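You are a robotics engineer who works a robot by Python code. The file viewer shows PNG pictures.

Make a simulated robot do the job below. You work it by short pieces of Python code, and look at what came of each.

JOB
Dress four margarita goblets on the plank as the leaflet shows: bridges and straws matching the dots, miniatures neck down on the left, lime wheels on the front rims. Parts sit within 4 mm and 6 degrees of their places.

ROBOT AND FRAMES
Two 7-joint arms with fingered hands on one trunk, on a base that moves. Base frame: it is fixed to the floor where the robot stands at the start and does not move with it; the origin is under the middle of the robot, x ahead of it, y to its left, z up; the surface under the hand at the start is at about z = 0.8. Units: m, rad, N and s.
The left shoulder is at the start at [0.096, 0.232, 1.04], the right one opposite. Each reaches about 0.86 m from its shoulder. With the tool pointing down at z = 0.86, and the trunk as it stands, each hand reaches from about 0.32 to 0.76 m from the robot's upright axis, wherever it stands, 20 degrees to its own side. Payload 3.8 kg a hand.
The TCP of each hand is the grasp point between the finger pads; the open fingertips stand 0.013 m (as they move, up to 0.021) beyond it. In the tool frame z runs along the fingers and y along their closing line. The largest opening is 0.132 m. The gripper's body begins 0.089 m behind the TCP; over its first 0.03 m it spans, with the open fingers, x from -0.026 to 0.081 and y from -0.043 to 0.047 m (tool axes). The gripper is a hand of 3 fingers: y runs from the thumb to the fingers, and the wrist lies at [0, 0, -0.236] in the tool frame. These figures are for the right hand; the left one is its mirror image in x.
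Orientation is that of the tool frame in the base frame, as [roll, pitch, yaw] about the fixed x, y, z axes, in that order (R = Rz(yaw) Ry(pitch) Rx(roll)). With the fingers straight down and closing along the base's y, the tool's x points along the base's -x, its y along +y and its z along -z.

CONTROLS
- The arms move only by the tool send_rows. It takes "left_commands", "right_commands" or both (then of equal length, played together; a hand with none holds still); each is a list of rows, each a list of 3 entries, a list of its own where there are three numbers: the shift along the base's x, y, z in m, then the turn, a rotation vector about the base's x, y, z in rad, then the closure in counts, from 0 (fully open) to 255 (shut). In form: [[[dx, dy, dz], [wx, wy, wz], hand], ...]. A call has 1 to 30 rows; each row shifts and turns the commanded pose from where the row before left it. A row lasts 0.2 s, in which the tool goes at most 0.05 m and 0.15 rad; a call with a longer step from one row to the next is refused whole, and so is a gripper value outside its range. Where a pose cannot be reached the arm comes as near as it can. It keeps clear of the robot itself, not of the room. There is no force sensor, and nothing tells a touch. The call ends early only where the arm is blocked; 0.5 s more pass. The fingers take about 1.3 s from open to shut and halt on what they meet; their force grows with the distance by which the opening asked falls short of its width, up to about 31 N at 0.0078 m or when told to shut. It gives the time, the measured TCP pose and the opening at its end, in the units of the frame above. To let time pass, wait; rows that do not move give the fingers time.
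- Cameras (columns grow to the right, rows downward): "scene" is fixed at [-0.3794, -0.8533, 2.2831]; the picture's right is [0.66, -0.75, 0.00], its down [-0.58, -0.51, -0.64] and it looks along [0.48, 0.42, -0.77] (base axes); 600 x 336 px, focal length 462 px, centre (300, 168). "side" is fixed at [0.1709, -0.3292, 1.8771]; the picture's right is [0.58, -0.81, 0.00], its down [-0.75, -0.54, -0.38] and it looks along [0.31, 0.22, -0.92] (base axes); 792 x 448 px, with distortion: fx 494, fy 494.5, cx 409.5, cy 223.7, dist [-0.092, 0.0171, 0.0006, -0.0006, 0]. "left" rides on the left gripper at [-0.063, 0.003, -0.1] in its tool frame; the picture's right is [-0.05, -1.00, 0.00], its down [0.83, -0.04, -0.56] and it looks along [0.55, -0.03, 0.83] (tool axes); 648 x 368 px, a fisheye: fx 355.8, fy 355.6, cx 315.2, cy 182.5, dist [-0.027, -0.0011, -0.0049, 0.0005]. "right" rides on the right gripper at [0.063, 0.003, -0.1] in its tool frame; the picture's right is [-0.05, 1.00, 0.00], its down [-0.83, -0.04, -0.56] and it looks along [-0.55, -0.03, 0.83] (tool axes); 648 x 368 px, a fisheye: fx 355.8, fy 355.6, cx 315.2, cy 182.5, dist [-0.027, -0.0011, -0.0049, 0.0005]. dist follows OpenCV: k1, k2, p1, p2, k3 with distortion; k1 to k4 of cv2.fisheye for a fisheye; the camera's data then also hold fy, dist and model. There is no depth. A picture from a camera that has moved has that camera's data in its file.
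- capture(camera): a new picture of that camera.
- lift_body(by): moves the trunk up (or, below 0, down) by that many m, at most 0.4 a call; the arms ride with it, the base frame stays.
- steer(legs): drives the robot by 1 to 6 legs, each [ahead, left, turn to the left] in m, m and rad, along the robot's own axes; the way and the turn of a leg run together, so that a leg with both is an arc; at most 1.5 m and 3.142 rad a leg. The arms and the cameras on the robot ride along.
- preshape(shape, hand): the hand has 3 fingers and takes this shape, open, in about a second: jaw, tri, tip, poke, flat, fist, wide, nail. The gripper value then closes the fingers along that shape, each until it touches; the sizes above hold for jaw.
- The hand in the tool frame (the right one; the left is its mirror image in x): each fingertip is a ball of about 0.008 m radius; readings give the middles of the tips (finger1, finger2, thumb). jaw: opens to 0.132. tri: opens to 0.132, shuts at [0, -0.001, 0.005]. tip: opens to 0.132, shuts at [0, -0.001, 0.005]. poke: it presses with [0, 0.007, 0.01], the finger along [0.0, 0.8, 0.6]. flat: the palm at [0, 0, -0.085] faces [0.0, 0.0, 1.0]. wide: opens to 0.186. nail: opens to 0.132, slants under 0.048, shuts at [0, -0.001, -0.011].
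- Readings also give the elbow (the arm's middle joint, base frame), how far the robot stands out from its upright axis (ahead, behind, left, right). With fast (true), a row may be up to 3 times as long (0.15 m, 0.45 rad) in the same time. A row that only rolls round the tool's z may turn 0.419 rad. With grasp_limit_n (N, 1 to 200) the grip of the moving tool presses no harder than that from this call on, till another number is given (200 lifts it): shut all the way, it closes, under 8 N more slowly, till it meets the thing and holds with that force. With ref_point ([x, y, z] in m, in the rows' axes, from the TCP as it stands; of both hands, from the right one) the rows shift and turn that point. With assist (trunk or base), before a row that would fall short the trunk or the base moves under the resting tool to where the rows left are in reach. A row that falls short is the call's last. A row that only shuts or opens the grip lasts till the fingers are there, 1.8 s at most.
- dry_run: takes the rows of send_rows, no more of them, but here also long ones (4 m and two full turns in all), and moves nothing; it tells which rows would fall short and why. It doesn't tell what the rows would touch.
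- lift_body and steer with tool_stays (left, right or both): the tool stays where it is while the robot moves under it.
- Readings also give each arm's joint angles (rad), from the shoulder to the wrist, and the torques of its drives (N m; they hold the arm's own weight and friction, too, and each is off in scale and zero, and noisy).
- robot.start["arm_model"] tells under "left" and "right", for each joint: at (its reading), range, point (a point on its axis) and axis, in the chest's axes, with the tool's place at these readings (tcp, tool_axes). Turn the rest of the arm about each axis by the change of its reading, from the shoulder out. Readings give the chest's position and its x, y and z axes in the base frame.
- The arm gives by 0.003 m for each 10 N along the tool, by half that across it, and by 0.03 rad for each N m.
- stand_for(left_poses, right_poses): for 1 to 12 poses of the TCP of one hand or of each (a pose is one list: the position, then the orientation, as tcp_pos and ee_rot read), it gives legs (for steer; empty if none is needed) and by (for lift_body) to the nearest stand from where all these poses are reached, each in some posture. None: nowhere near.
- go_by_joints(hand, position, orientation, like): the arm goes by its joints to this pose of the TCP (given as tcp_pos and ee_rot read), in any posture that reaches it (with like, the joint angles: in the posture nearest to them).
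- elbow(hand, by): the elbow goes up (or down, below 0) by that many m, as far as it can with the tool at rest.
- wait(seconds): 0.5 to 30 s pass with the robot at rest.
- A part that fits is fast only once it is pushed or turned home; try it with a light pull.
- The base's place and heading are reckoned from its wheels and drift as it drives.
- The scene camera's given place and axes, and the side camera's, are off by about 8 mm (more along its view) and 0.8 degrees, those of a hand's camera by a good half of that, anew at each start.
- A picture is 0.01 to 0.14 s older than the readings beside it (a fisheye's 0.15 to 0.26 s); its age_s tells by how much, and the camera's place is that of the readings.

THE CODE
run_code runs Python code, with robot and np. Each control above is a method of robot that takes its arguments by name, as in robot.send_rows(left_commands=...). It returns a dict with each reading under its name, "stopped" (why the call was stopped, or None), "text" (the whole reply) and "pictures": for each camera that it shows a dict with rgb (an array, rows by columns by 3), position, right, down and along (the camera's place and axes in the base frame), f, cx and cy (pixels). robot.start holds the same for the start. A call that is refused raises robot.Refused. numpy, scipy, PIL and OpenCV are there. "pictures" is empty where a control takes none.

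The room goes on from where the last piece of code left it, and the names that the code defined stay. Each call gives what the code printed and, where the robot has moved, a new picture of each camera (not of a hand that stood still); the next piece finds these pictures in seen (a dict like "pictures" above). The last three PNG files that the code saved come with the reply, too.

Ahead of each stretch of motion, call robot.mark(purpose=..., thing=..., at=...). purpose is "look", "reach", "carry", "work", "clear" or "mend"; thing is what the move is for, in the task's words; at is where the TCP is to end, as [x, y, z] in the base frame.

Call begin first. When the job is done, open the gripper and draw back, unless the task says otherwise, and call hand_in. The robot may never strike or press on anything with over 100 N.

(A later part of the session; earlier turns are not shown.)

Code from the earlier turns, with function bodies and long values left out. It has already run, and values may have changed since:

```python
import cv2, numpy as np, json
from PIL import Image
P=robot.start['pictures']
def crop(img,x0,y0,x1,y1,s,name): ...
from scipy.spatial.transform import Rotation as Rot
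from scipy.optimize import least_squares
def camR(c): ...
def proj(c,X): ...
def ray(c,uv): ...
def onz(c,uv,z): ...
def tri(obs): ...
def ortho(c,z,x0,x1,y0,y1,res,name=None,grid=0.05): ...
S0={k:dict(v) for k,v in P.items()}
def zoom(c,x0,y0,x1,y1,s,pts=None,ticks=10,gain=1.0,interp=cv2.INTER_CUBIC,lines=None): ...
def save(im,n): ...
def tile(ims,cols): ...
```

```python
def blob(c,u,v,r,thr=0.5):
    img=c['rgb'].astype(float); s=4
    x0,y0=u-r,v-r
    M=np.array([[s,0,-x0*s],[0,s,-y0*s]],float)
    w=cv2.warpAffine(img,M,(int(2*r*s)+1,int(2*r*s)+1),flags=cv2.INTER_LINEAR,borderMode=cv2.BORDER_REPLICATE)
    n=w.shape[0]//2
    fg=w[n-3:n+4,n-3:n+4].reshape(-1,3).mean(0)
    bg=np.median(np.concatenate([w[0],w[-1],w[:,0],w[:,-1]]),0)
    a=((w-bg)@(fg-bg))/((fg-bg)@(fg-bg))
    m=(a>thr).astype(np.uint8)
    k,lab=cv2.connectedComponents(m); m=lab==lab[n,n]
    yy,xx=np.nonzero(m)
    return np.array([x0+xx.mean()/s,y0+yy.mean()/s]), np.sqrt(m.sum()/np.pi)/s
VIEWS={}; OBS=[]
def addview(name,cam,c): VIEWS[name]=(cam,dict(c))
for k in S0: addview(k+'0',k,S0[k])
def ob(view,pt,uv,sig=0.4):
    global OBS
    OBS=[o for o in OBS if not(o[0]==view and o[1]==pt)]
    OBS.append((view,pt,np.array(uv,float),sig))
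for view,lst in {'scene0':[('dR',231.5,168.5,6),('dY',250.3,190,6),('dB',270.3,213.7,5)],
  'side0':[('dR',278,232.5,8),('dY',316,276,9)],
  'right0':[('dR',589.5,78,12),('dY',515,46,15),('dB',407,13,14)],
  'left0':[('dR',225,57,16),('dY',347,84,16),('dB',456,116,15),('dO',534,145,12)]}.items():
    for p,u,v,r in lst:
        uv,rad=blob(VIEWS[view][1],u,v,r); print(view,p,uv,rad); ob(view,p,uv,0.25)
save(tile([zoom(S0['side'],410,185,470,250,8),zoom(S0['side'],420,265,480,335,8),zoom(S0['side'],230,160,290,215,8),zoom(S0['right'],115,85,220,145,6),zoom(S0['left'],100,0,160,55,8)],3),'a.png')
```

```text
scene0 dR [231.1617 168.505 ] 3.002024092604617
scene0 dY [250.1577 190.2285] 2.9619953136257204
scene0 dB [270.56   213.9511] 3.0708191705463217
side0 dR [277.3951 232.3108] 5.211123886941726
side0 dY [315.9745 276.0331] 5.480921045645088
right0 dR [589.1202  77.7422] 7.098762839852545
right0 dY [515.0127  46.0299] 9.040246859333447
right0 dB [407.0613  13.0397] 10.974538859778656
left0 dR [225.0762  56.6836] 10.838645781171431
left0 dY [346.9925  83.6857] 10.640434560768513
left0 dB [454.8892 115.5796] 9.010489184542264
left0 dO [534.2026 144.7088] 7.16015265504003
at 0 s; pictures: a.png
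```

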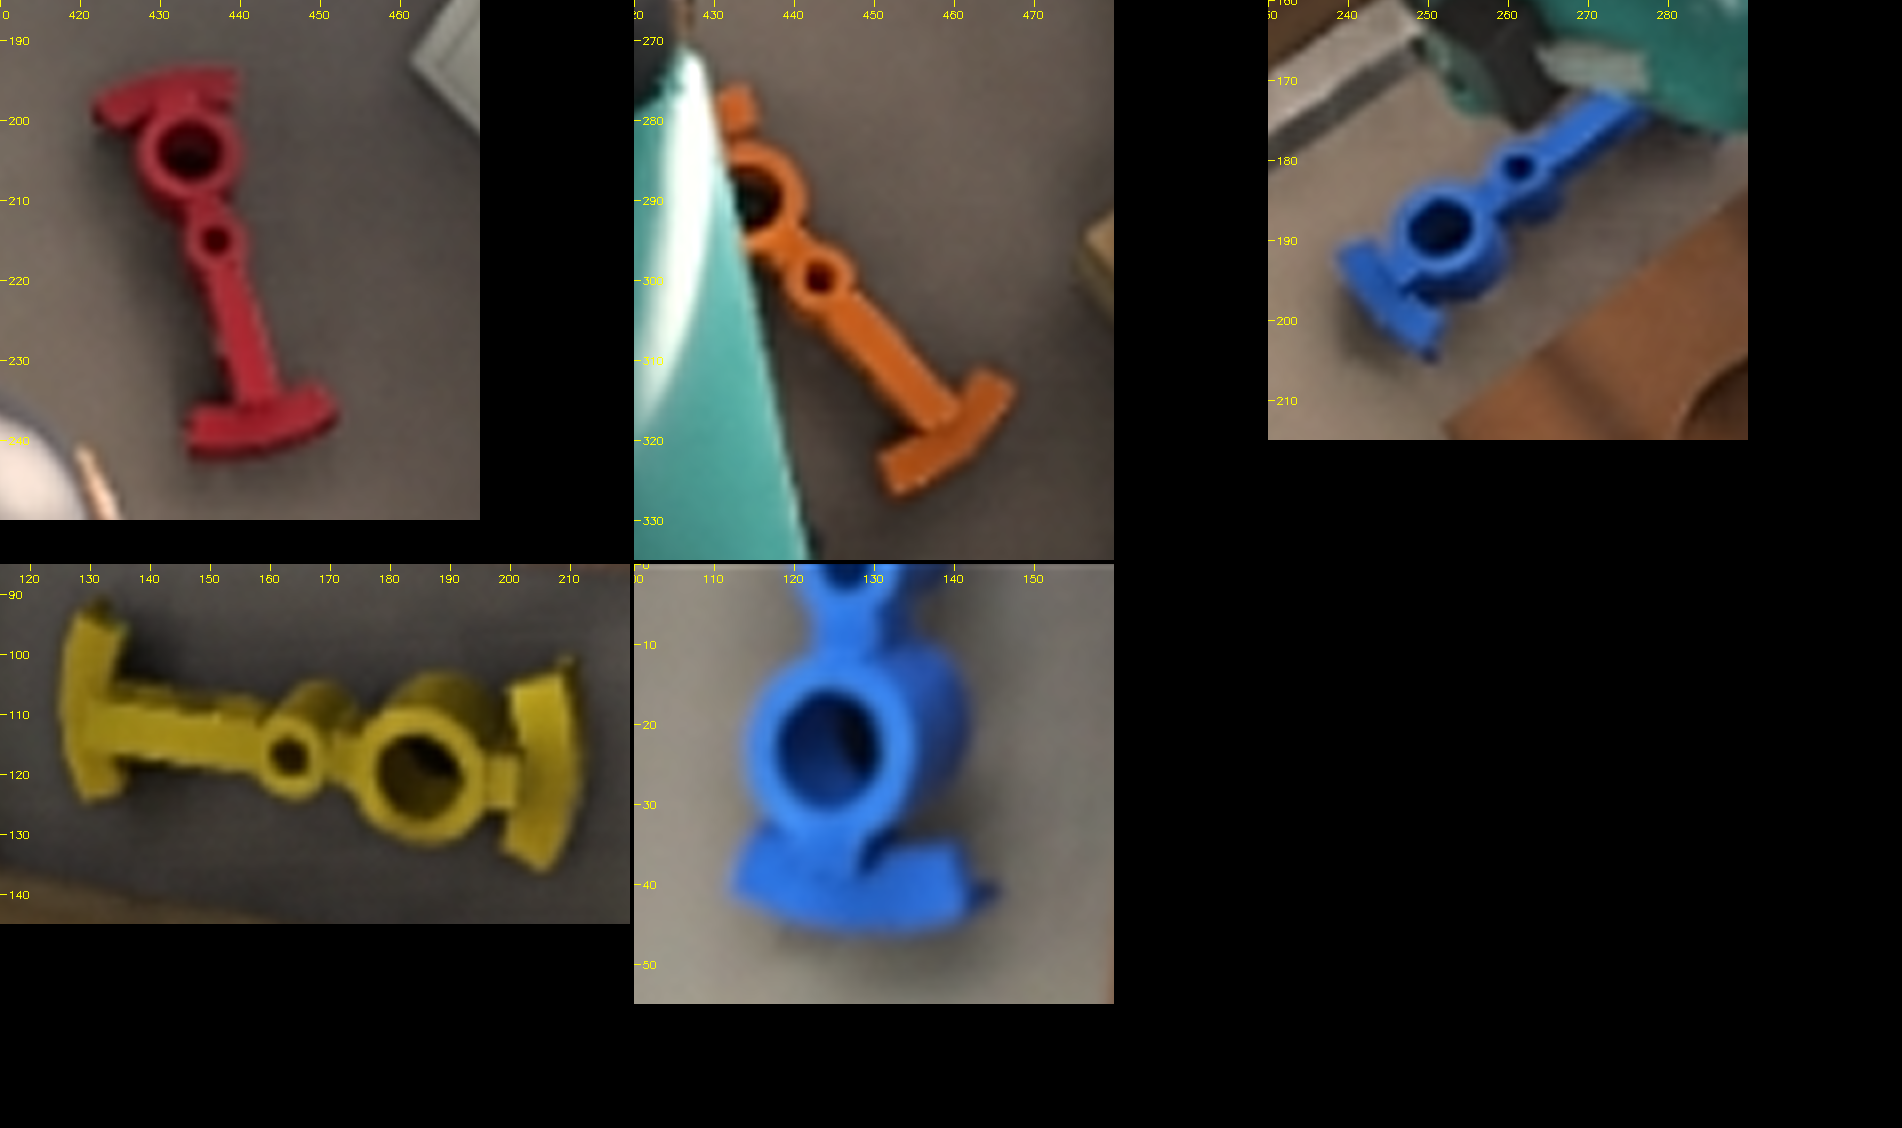

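```python
D={'right0':dict(Rb=(408,241.3),Rs=(395.2,232.3),Ob=(327.2,142.1),Os=(303.3,137.8),Bb=(629.6,113.8),Bs=(623.8,129.3),Yb=(185,120.4),Ys=(163.4,117),m1=(231.8,224.3),m2=(181.8,212.7),sB=(220.8,286.5),sR=(169.8,275.3)),
 'left0':dict(Ob=(538.5,10.3),Os=(554.2,21.3),Yb=(615,68.5),Ys=(623.7,77),Bb=(124.4,23.1)),
 'side0':dict(Yb=(490.3,351.7),Ys=(500,362.3),sB=(521,266),sR=(542.3,289.3),sO=(564.3,313.8),sY=(586.8,338.7),m1=(496.8,288.6),m2=(517.3,311.6),m3=(538.3,335.6),m4=(559.3,360.4),Rb=(433.8,203.7),Rs=(437,214.9),Os=(443.2,299.7),Bb=(251.6,188.3),Bs=(261.4,180.8)),
 'scene0':dict(Rb=(319.3,161.7),Rs=(320.3,166.7),Ob=(314.8,201.7),Os=(318.8,207),Yb=(343.2,233.5),Ys=(347.3,239.3),Bb=(219.7,147.3),Bs=(224.7,145.2),m1=(347.3,196),m2=(357,207.3),m3=(367.2,219.2),m4=(377.8,231.3),sB=(359.3,182.2),sR=(369.7,193.3),sO=(380.3,204.7),sY=(391.3,216.3))}
for v,d in D.items():
    for p,uv in d.items(): ob(v,p,uv,0.4)
CAMS=['scene','side','left','right']
CAL={k:np.zeros(6) for k in CAMS}
def corr(cam,c,cal=None):
    x=(cal or CAL)[cam]; R=camR(c); o=dict(c)
    o['position']=c['position']+R@x[:3]
    R2=R@Rot.from_rotvec(x[3:]).as_matrix()
    o['right'],o['down'],o['along']=R2.T
    return o
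def V(name): return corr(*VIEWS[name])
PTS={}
EXTRA=[]   # functions (pts,cal)->residual list
def BA(verbose=True):
    global CAL,PTS
    names=sorted({o[1] for o in OBS})
    names=[n for n in names if sum(o[1]==n for o in OBS)>=2 or n in PTS]
    for n in names:
        if n not in PTS: PTS[n]=tri([(V(o[0]),o[2]) for o in OBS if o[1]==n])[0]
    obs=[o for o in OBS if o[1] in names]
    byv={}
    for o in obs: byv.setdefault(o[0],[]).append(o)
    idx={n:i for i,n in enumerate(names)}
    pri={'scene':[.006,.006,.012,.01,.01,.01],'side':[.006,.006,.012,.01,.01,.01],'left':[.003,.003,.005,.006,.006,.006],'right':[.003,.003,.005,.006,.006,.006]}
    def unpack(x): return {k:x[6*i:6*i+6] for i,k in enumerate(CAMS)},x[24:].reshape(-1,3)
    def res(x):
        cal,X=unpack(x); r=[]
        for v,l in byv.items():
            c=corr(*VIEWS[v],cal)
            r.append(((proj(c,X[[idx[o[1]] for o in l]])-np.array([o[2] for o in l]))/np.array([o[3] for o in l])[:,None]).ravel())
        for k in CAMS: r.append(cal[k]/np.array(pri[k]))
        pts={n:X[idx[n]] for n in names}
        for f in EXTRA: r.append(np.ravel(f(pts,cal)))
        return np.concatenate(r)
    x0=np.concatenate([CAL[k] for k in CAMS]+[PTS[n] for n in names])
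    s=least_squares(res,x0,loss='soft_l1',f_scale=2.0,x_scale=0.001)
    cal,X=unpack(s.x); CAL=cal
    for n in names: PTS[n]=X[idx[n]]
    cov=np.linalg.pinv(s.jac.T@s.jac); sd=np.sqrt(np.diag(cov))
    if verbose:
        for i,k in enumerate(CAMS): print(k,CAL[k],'sd',sd[6*i:6*i+6])
        for n in names: print(n,PTS[n],'sd',sd[24+3*idx[n]:27+3*idx[n]])
    e=[(o[0],o[1],np.round(proj(V(o[0]),PTS[o[1]])-o[2],1)) for o in obs]
    print('rms',np.sqrt(np.mean([x[2]**2 for x in e])),'worst',sorted(e,key=lambda t:-np.abs(t[2]).max())[:6])
def flat(pts,cal):
    r=[]
    for g in (['dR','dY','dB','dO'],['Rb','Rs','Ob','Os','Yb','Ys','Bb','Bs'],['m1','m2','m3','m4'],['sB','sR','sO','sY']):
        z=np.array([pts[n][2] for n in g if n in pts]); r+=list((z-z.mean())/0.0003)
    return r
EXTRA=[flat]
PTS['dO']=onz(S0['left'],(534.2,144.7),0.825)
BA()
```

```text
scene [-0.0003 -0.0041 -0.006  -0.0007 -0.0026  0.0018] sd [0.0052 0.0054 0.0103 0.0033 0.0032 0.0038]
side [-0.002   0.0011  0.0115  0.003   0.0051  0.0005] sd [0.0045 0.0042 0.0055 0.0044 0.0045 0.0038]
left [-0.0002  0.0006 -0.0005 -0.0031 -0.0032  0.0005] sd [0.0024 0.0027 0.0031 0.0052 0.0036 0.0033]
right [-0.001  -0.      0.0022  0.0003  0.0015 -0.0023] sd [0.0022 0.0025 0.0029 0.0039 0.0029 0.0032]
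Bb [0.3848 0.2777 0.8323] sd [0.0032 0.004  0.0042]
Bs [0.4125 0.2724 0.8323] sd [0.0032 0.004  0.0042]
Ob [ 0.434  -0.2101  0.8323] sd [0.003  0.0025 0.0042]
Os [ 0.4267 -0.238   0.8323] sd [0.003  0.0026 0.0042]
Rb [ 0.6024 -0.0941  0.8323] sd [0.0037 0.0027 0.0042]
Rs [ 0.5829 -0.1157  0.8323] sd [0.0036 0.0026 0.0042]
Yb [ 0.3931 -0.3794  0.8323] sd [0.003  0.0031 0.0042]
Ys [ 0.3857 -0.4071  0.8323] sd [0.003  0.0032 0.0042]
dB [ 0.2808 -0.1206  0.8348] sd [0.0028 0.0023 0.0042]
dO [ 0.2527 -0.2564  0.8349] sd [0.0029 0.0027 0.0042]
dR [0.3364 0.1525 0.835 ] sd [0.0029 0.0032 0.0042]
dY [0.3087 0.0158 0.8349] sd [0.0028 0.0025 0.0041]
m1 [ 0.4884 -0.32    0.9127] sd [0.0031 0.0028 0.0039]
m2 [ 0.4712 -0.3768  0.9126] sd [0.0031 0.003  0.0039]
m3 [ 0.4549 -0.435   0.9126] sd [0.0032 0.0033 0.0039]
m4 [ 0.4375 -0.4922  0.9126] sd [0.0032 0.0036 0.0039]
sB [ 0.5362 -0.3341  0.9638] sd [0.0032 0.0029 0.0037]
sO [ 0.503  -0.4491  0.9638] sd [0.0032 0.0034 0.0038]
sR [ 0.5199 -0.3916  0.9638] sd [0.0032 0.0031 0.0037]
sY [ 0.4867 -0.5062  0.9638] sd [0.0033 0.0037 0.0038]
rms 0.16431676725154984 worst [('scene0', 'Bs', array([ 0.3, -0.7])), ('scene0', 'Rs', array([-0. ,  0.5])), ('scene0', 'Yb', array([-0.5,  0. ])), ('scene0', 'sR', array([ 0.1, -0.4])), ('right0', 'm2', array([-0.1,  0.3])), ('side0', 'Yb', array([ 0.3, -0.2]))]
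at 0 s; pictures: none, as the robot has not moved
```

```python
from scipy.ndimage import map_coordinates
def circ(cx,cy,z,r,n=90,a0=0,a1=2*np.pi):
    a=np.linspace(a0,a1,n); return np.stack([cx+r*np.cos(a),cy+r*np.sin(a),np.full(n,z)],-1)
def ridge_pts(c,cx,cy,z,r,w=3.0,n=72,mincon=35):
    g=c['rgb'].astype(float).min(2)
    P0=proj(c,circ(cx,cy,z,r,n+1)); out=[]
    for i in range(n):
        t=P0[(i+1)%n]-P0[i-1 if i else n-1]; t/=np.linalg.norm(t); nn=np.array([t[1],-t[0]])
        s=np.linspace(-w,w,41); q=P0[i]+s[:,None]*nn
        if q.min()<0 or q[:,0].max()>g.shape[1]-1 or q[:,1].max()>g.shape[0]-1: continue
        v=map_coordinates(g,[q[:,1],q[:,0]],order=1)
        b=max(v[0],v[-1]); 
        if v.max()-b<mincon: continue
        ww=np.clip(v-(b+v.max())/2,0,None); out.append(P0[i]+nn*(ww@s)/ww.sum())
    return np.array(out).reshape(-1,2)
def circ_res(c,uv,cx,cy,z,r):
    X=onz(c,uv,z); d=X[:,:2]-[cx,cy]; a=np.arctan2(d[:,1],d[:,0])
    Q=np.stack([cx+r*np.cos(a),cy+r*np.sin(a),np.full(len(a),z)],-1)
    T=np.stack([-np.sin(a),np.cos(a),0*a],-1)*1e-4
    p=proj(c,Q); t=proj(c,Q+T)-p; t/=np.linalg.norm(t,axis=1,keepdims=True)
    return (uv-p)[:,0]*t[:,1]-(uv-p)[:,1]*t[:,0]
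side_c={'A':(354.5,157.8),'B':(397,117.5),'C':(364.7,79),'D':(309.5,112)}
scene_c={'B':(302.2,111.8),'C':(287,93.8)}
for k in 'BC': print(k,tri([(V('side0'),side_c[k]),(V('scene0'),scene_c[k])]))
G={k:onz(V('side0'),side_c[k],0.96)[:2] for k in 'ABCD'}; zr=0.96; rr=0.055
for it in range(4):
    data=[(V(v),k,ridge_pts(V(v),*G[k],zr,rr,w=3.5 if it<2 else 3)) for v in ['side0','scene0'] for k in 'ABCD']
    def f(x): return np.concatenate([circ_res(c,uv,*x[2*'ABCD'.index(k):2*'ABCD'.index(k)+2],x[8],x[9]) for c,k,uv in data if len(uv)])
    s=least_squares(f,np.r_[np.concatenate([G[k] for k in 'ABCD']),zr,rr],loss='cauchy',f_scale=0.3,x_scale=0.001)
    G={k:s.x[2*i:2*i+2] for i,k in enumerate('ABCD')}; zr,rr=s.x[8:]
    print(G,zr,rr,[len(d[2]) for d in data],np.median(np.abs(s.fun)))
L=lambda c:[proj(c,circ(*G[k],zr,rr)) for k in G]+[proj(c,circ(*G[k],0.808,0.035)) for k in G]
save(tile([zoom(V('side0'),270,50,440,220,5,lines=L(V('side0'))),zoom(V('scene0'),235,75,335,175,8,lines=L(V('scene0'))),zoom(V('right0'),450,160,600,360,4,lines=L(V('right0')))],2),'a.png')
```

```text
B (array([0.6612, 0.0511, 0.9835]), [array([ 0.1, -0. ]), array([-0.1,  0. ])])
C (array([0.7012, 0.1702, 0.9852]), [array([-0.2,  0. ]), array([ 0.1, -0. ])])
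{'A': array([0.5347, 0.0699]), 'B': array([0.6668, 0.0571]), 'C': array([0.7088, 0.1773]), 'D': array([0.5689, 0.22  ])} 0.9744980700825415 0.05285809770760491 [63, 58, 65, 52, 28, 55, 58, 48] 0.13385733894354643
{'A': array([0.5347, 0.07  ]), 'B': array([0.6669, 0.0571]), 'C': array([0.7089, 0.1773]), 'D': array([0.569, 0.22 ])} 0.9745120641741237 0.0528417411541494 [65, 59, 68, 52, 29, 54, 56, 47] 0.14534609337519044
{'A': array([0.5347, 0.0699]), 'B': array([0.6668, 0.0571]), 'C': array([0.7088, 0.1773]), 'D': array([0.569, 0.22 ])} 0.9745809590871547 0.052835154479876634 [65, 58, 67, 53, 30, 56, 60, 45] 0.14214413716515706
{'A': array([0.5347, 0.0699]), 'B': array([0.6668, 0.0571]), 'C': array([0.7088, 0.1773]), 'D': array([0.569, 0.22 ])} 0.9745880087591453 0.05283693425997704 [65, 58, 66, 53, 30, 56, 60, 45] 0.14088518464499752
at 0 s; pictures: a.png
```

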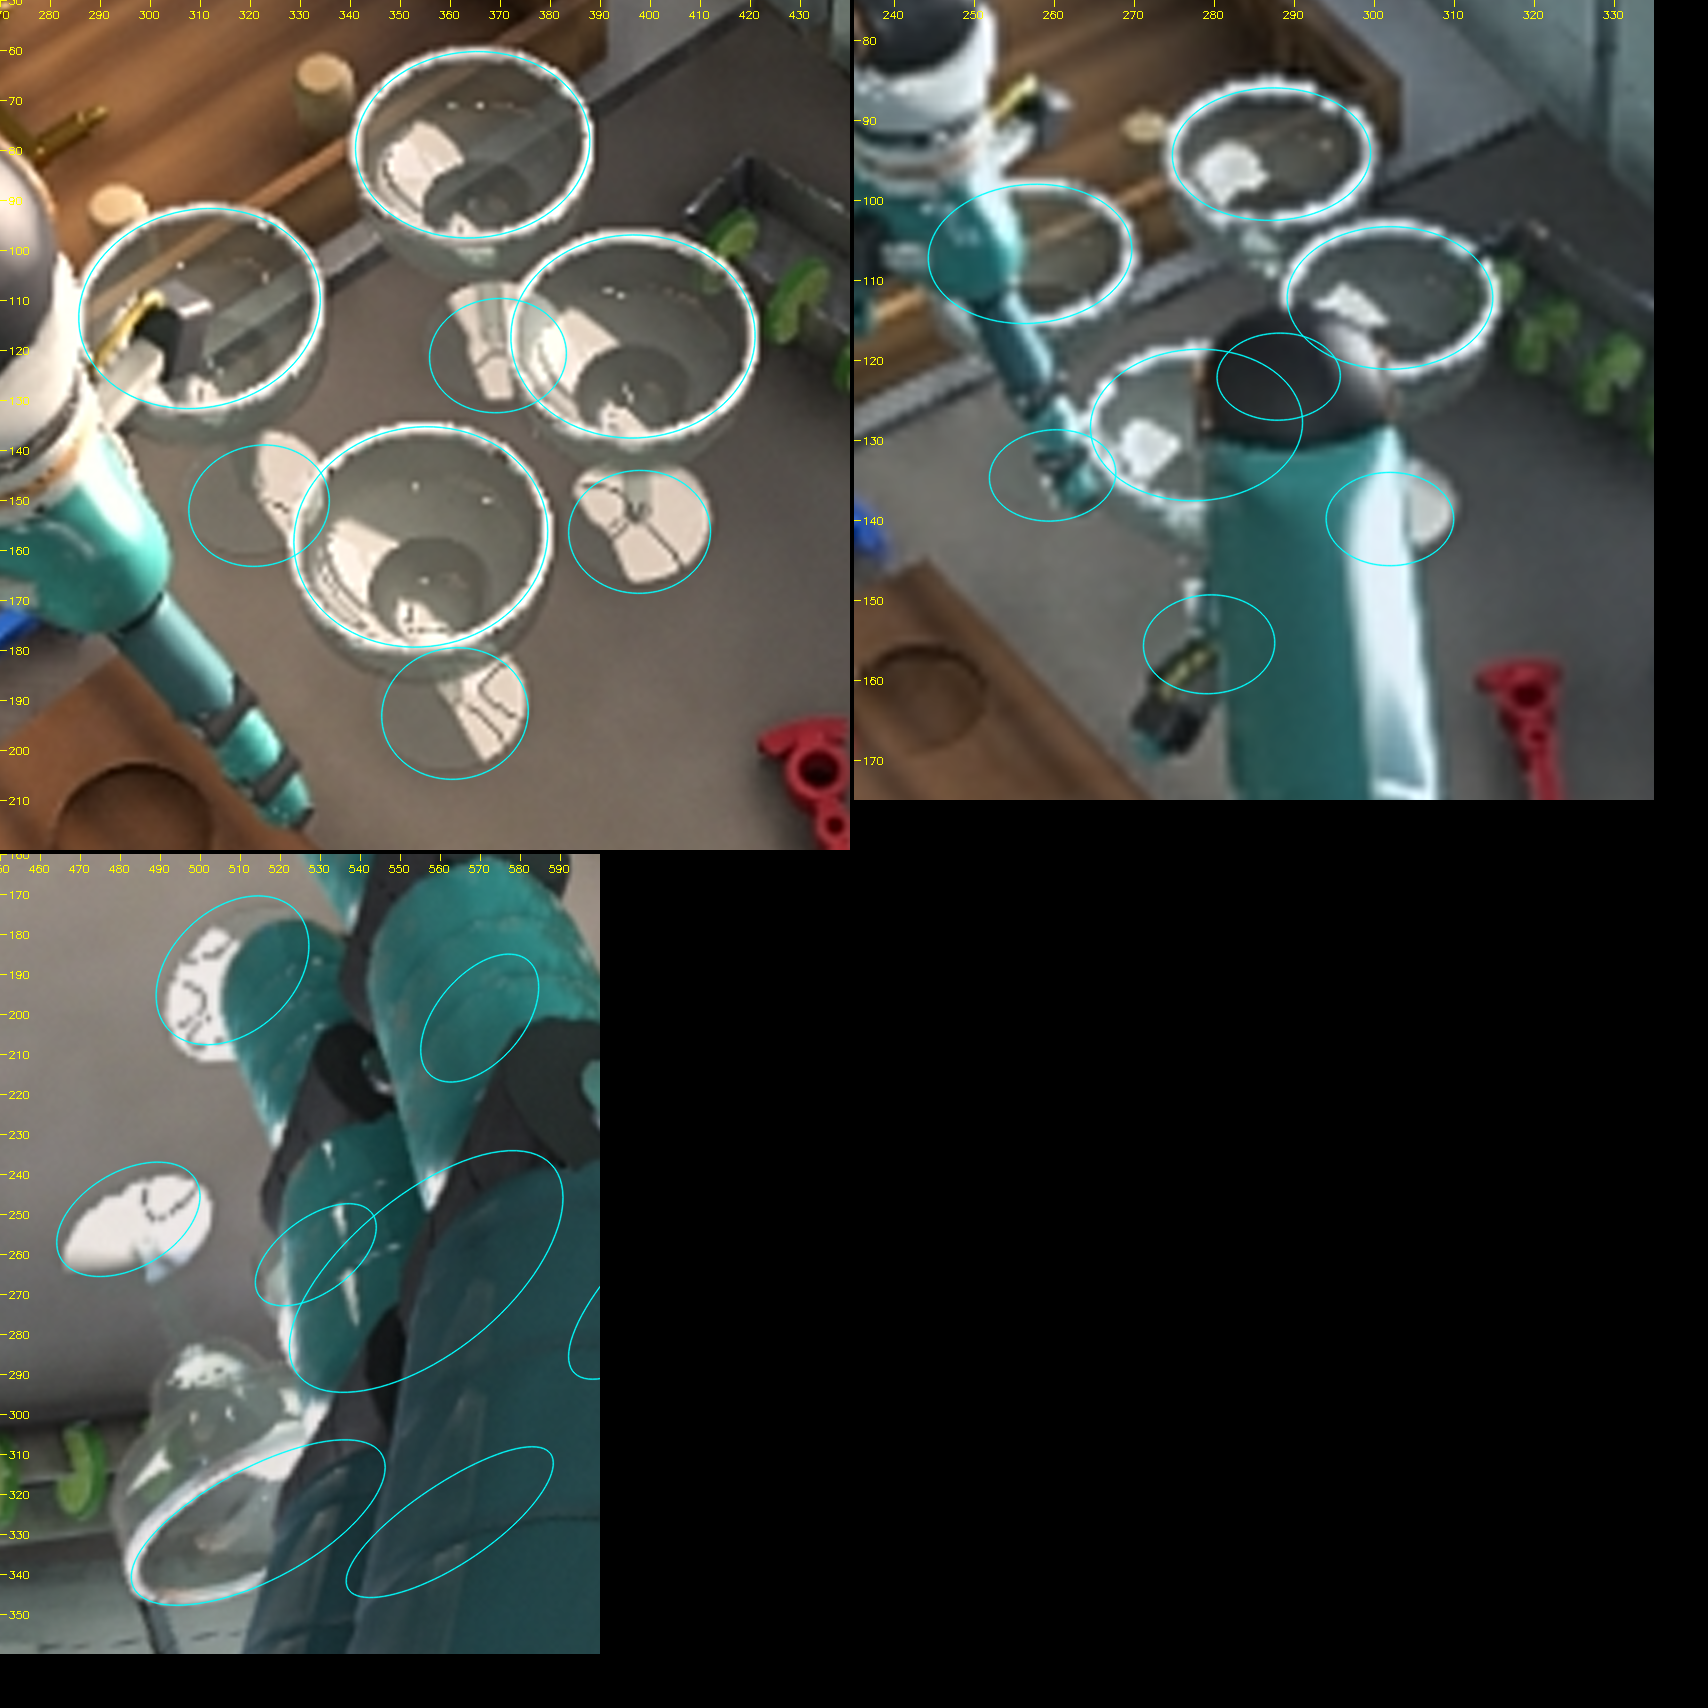

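```python
zp=PTS['dR'][2]
ims=[ortho(V(v),zp,0.20,0.47,-0.37,0.26,0.0005,grid=0.05) for v in ['right0','left0','side0']]
save(np.vstack(ims),'a.png')
for n,o in dict(lime1=[('side0',(458.7,129.5)),('scene0',(337,127)),('right0',(427,318))],
   lime2=[('side0',(443.7,120)),('scene0',(329.3,121.8)),('right0',(449.3,316))],
   lime3=[('side0',(429.5,110)),('scene0',(321.7,117)),('right0',(470.3,314))],
   trayFR=[('side0',(468,135)),('scene0',(341.5,130.5)),('right0',(412,321.5))],
   trayBR=[('side0',(481,121)),('scene0',(350.5,123.5)),('right0',(406.5,336))],
   leafBL=[('side0',(461.5,193)),('scene0',(335.5,159.5)),('right0',(382,265.5))],
   leafBR=[('side0',(592,326)),('scene0',(404,228.5))],
   leafTL=[('side0',(529.5,92)),('scene0',(370,98))],
   leafTR=[('side0',(696,242.5)),('scene0',(449,168))],
   rackFL=[('side0',(476.5,294.5)),('scene0',(337.5,206)),('right0',(265,177.5))],
   rackBL=[('side0',(507.3,269.5)),('scene0',(356.5,194)),('right0',(254,231))],
   ).items():
    print(n,*tri([(V(v),uv) for v,uv in o]))
```

```text
lime1 [ 0.7977 -0.0325  0.8457] [array([-0.1, -0.3]), array([-0. ,  0.2]), array([-0.1,  0.2])]
lime2 [0.799  0.0126 0.8469] [array([-0. , -0.4]), array([-0.2,  0.3]), array([-0.3,  0.3])]
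lime3 [0.8018 0.0578 0.8471] [array([-0.2, -0.1]), array([-0.,  0.]), array([-0.4,  0.1])]
trayFR [ 0.7914 -0.0631  0.8528] [array([0.1, 0.6]), array([ 0.2, -0.4]), array([ 0.4, -0.3])]
trayBR [ 0.8492 -0.0656  0.8501] [array([ 0.4, -0.4]), array([-0.3,  0.2]), array([-0.1,  0. ])]
leafBL [ 0.6706 -0.1271  0.8143] [array([-0.1, -0. ]), array([-0. , -0.3]), array([-0.6, -0.5])]
leafBR [ 0.5697 -0.5328  0.8148] [array([ 0.2, -0.1]), array([-0.1,  0.1])]
leafTL [ 0.8078 -0.1672  1.0857] [array([ 0.8, -0.6]), array([-0.4,  0.3])]
leafTR [ 0.7156 -0.5706  1.0675] [array([-0.2,  0.2]), array([ 0.1, -0.1])]
rackFL [ 0.477  -0.2899  0.8349] [array([-0.2,  0. ]), array([ 0.2, -0.3]), array([-0.2, -0.9])]
rackBL [ 0.5604 -0.315   0.8449] [array([ 0. , -0.2]), array([-0.2,  0.4]), array([0.1, 1. ])]
at 0 s; pictures: a.png
```

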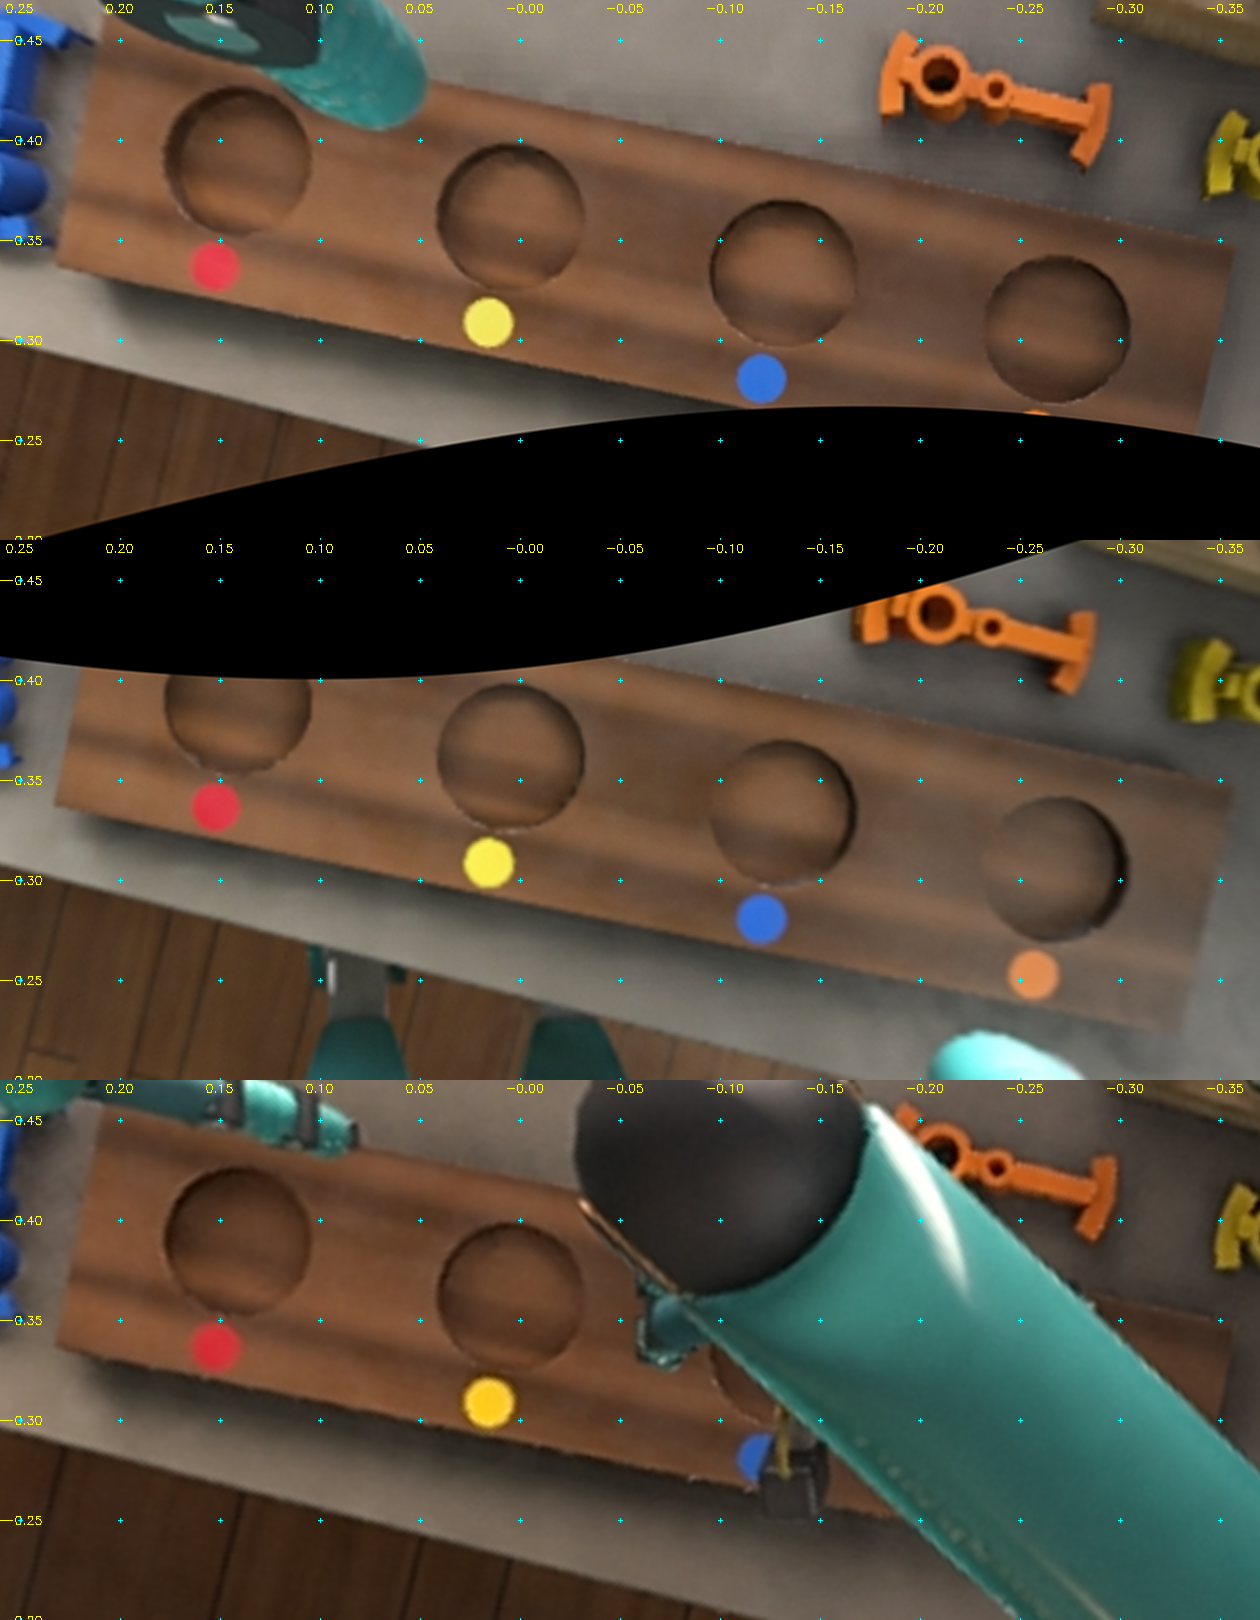

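```python
AM=robot.start['arm_model']
def FKc(h,q,full=False):
    m=AM[h]; R=np.eye(3); t=np.zeros(3); pts=[]; axs=[]
    for i in range(7):
        p=np.array(m['point'][i]); a=np.array(m['axis'][i]); a=a/np.linalg.norm(a)
        pts.append(R@p+t); axs.append(R@a)
        Ri=Rot.from_rotvec(a*(q[i]-m['at'][i])).as_matrix()
        t=t+R@(p-Ri@p); R=R@Ri
    T=R@np.array(m['tcp'])+t; A=R@np.array(m['tool_axes']).T
    return (T,A,np.array(pts),np.array(axs)) if full else (T,A)
for h in ['left','right']:
    T,A,p,a=FKc(h,np.zeros(7),True); print(h,T,'\n',A,'\n',p,'\n',a)
def RT(az,tilt,spin=0,h='right'):
    # fingers lean toward azimuth az by tilt from straight down; spin=0: camera on the far/top side
    z=np.array([np.cos(az)*np.sin(tilt),np.sin(az)*np.sin(tilt),-np.cos(tilt)])
    up=np.array([np.cos(az)*np.cos(tilt),np.sin(az)*np.cos(tilt),np.sin(tilt)])
    x=up if h=='right' else -up
    R=np.stack([x,np.cross(z,x),z],1)
    return R@Rot.from_rotvec([0,0,spin]).as_matrix()
def eul(R): return Rot.from_matrix(R).as_euler('xyz')
def Rof(e): return Rot.from_euler('xyz',e).as_matrix()
def pose(p,R): return [float(v) for v in list(p)+list(eul(R))]
d=np.radians
print(robot.stand_for(left_poses=[pose([0.709,0.177,0.96],RT(0,d(25),0,'left')),pose([0.306,-0.268,0.99],RT(d(-50),d(25),0,'left'))]))
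r=robot.dry_run(left_commands=[[[0.34,0.12,-0.15],[0,-0.4,0],0]]); print(r)
```

```text
left [ 0.02    0.243  -0.8564] 
 [[ 0.      1.      0.    ]
 [ 1.     -0.     -0.    ]
 [-0.      0.0001 -1.    ]] 
 [[ 0.02    0.1739  0.    ]
 [ 0.02    0.2429 -0.    ]
 [ 0.02    0.2429 -0.0968]
 [ 0.0496  0.2429 -0.3224]
 [ 0.0199  0.243  -0.4177]
 [ 0.0199  0.243  -0.62  ]
 [ 0.02    0.243  -0.675 ]] 
 [[ 0.     -0.9553 -0.2955]
 [ 1.      0.      0.0001]
 [-0.0001 -0.      1.    ]
 [-0.0001 -1.     -0.    ]
 [-0.     -0.0001  1.    ]
 [-0.0001 -1.     -0.    ]
 [-0.      0.      1.    ]]
right [ 0.0199 -0.2429 -0.8564] 
 [[-0.0001  1.     -0.0001]
 [ 1.      0.0001 -0.0001]
 [-0.0001 -0.0001 -1.    ]] 
 [[ 0.02   -0.1739  0.    ]
 [ 0.02   -0.2429  0.    ]
 [ 0.02   -0.2429 -0.0968]
 [ 0.0495 -0.2429 -0.3224]
 [ 0.0199 -0.2429 -0.4178]
 [ 0.0199 -0.2429 -0.6201]
 [ 0.0199 -0.2429 -0.6751]] 
 [[ 0.     -0.9553  0.2955]
 [-1.     -0.     -0.    ]
 [-0.     -0.     -1.    ]
 [ 0.     -1.      0.0001]
 [-0.     -0.0001 -1.    ]
 [ 0.     -1.      0.0001]
 [-0.0001 -0.0001 -1.    ]]
{'stopped': None, 'text': 'legs: [[0.075, 0.0, 0.0]]\nby: 0.0', 'legs': [[0.075, 0.0, 0.0]], 'by': 0.0, 'pictures': {}}
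{'stopped': None, 'text': 'every row is in reach\nleft fingertips at the last pose, as now bent (base frame): [[0.721, 0.247, 0.965], [0.699, 0.247, 0.955], [0.71, 0.098, 0.961]]', 'every row is in reach': '', 'left fingertips at the last pose, as now bent (base frame)': [[0.721, 0.247, 0.965], [0.699, 0.247, 0.955], [0.71, 0.098, 0.961]], 'pictures': {}}
at 0 s; pictures: scene, side
```

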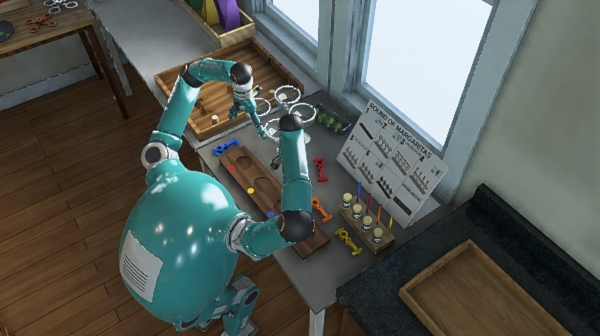

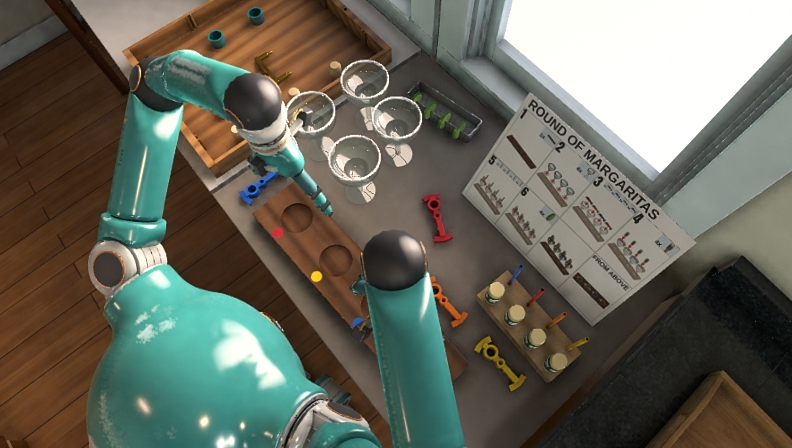

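```python
c=V('right0')
prof=[(0.0,0.054),(0.01,0.054),(0.02,0.052),(0.03,0.047),(0.04,0.036),(0.05,0.026),(0.065,0.02)]
a=zoom(c,465,265,555,355,9,gain=1.0)
b=zoom(c,465,265,555,355,9,lines=[proj(c,circ(*G['B'],zr-h,r)) for h,r in prof])
c2=V('side0')
a2=zoom(c2,320,125,390,210,10)
b2=zoom(c2,320,125,390,210,10,lines=[proj(c2,circ(*G['A'],zr-h,r)) for h,r in prof])
save(tile([a,b,a2,b2],2),'a.png')
def toolpts(r,h,pts): return np.array(r[h+'_tcp_pos'])+np.asarray(pts)@Rof(r[h+'_ee_rot']).T
st=robot.start
ims=[]
for v,box,s in [('side0',(235,70,345,225),6),('scene0',(220,65,280,145),11)]:
    pts=toolpts(st,'left',st['left_fingertips']+[[0,0,0],[0,0,-0.089],[0,0,-0.236],[-0.063,0.003,-0.1]])
    ims.append(zoom(V(v),*box,s,pts=proj(V(v),pts)))
save(tile(ims,2),'b.png')
ims=[]
for h in ['left','right']:
    pts=toolpts(st,h,st[h+'_fingertips']+[[0,0,0]])
    ims.append(zoom(V(h+'0'),0,0,648,368,2,pts=proj(V(h+'0'),pts),ticks=50))
save(np.vstack(ims),'c.png')
```

```text
at 0 s; pictures: a.png, b.png, c.png
```

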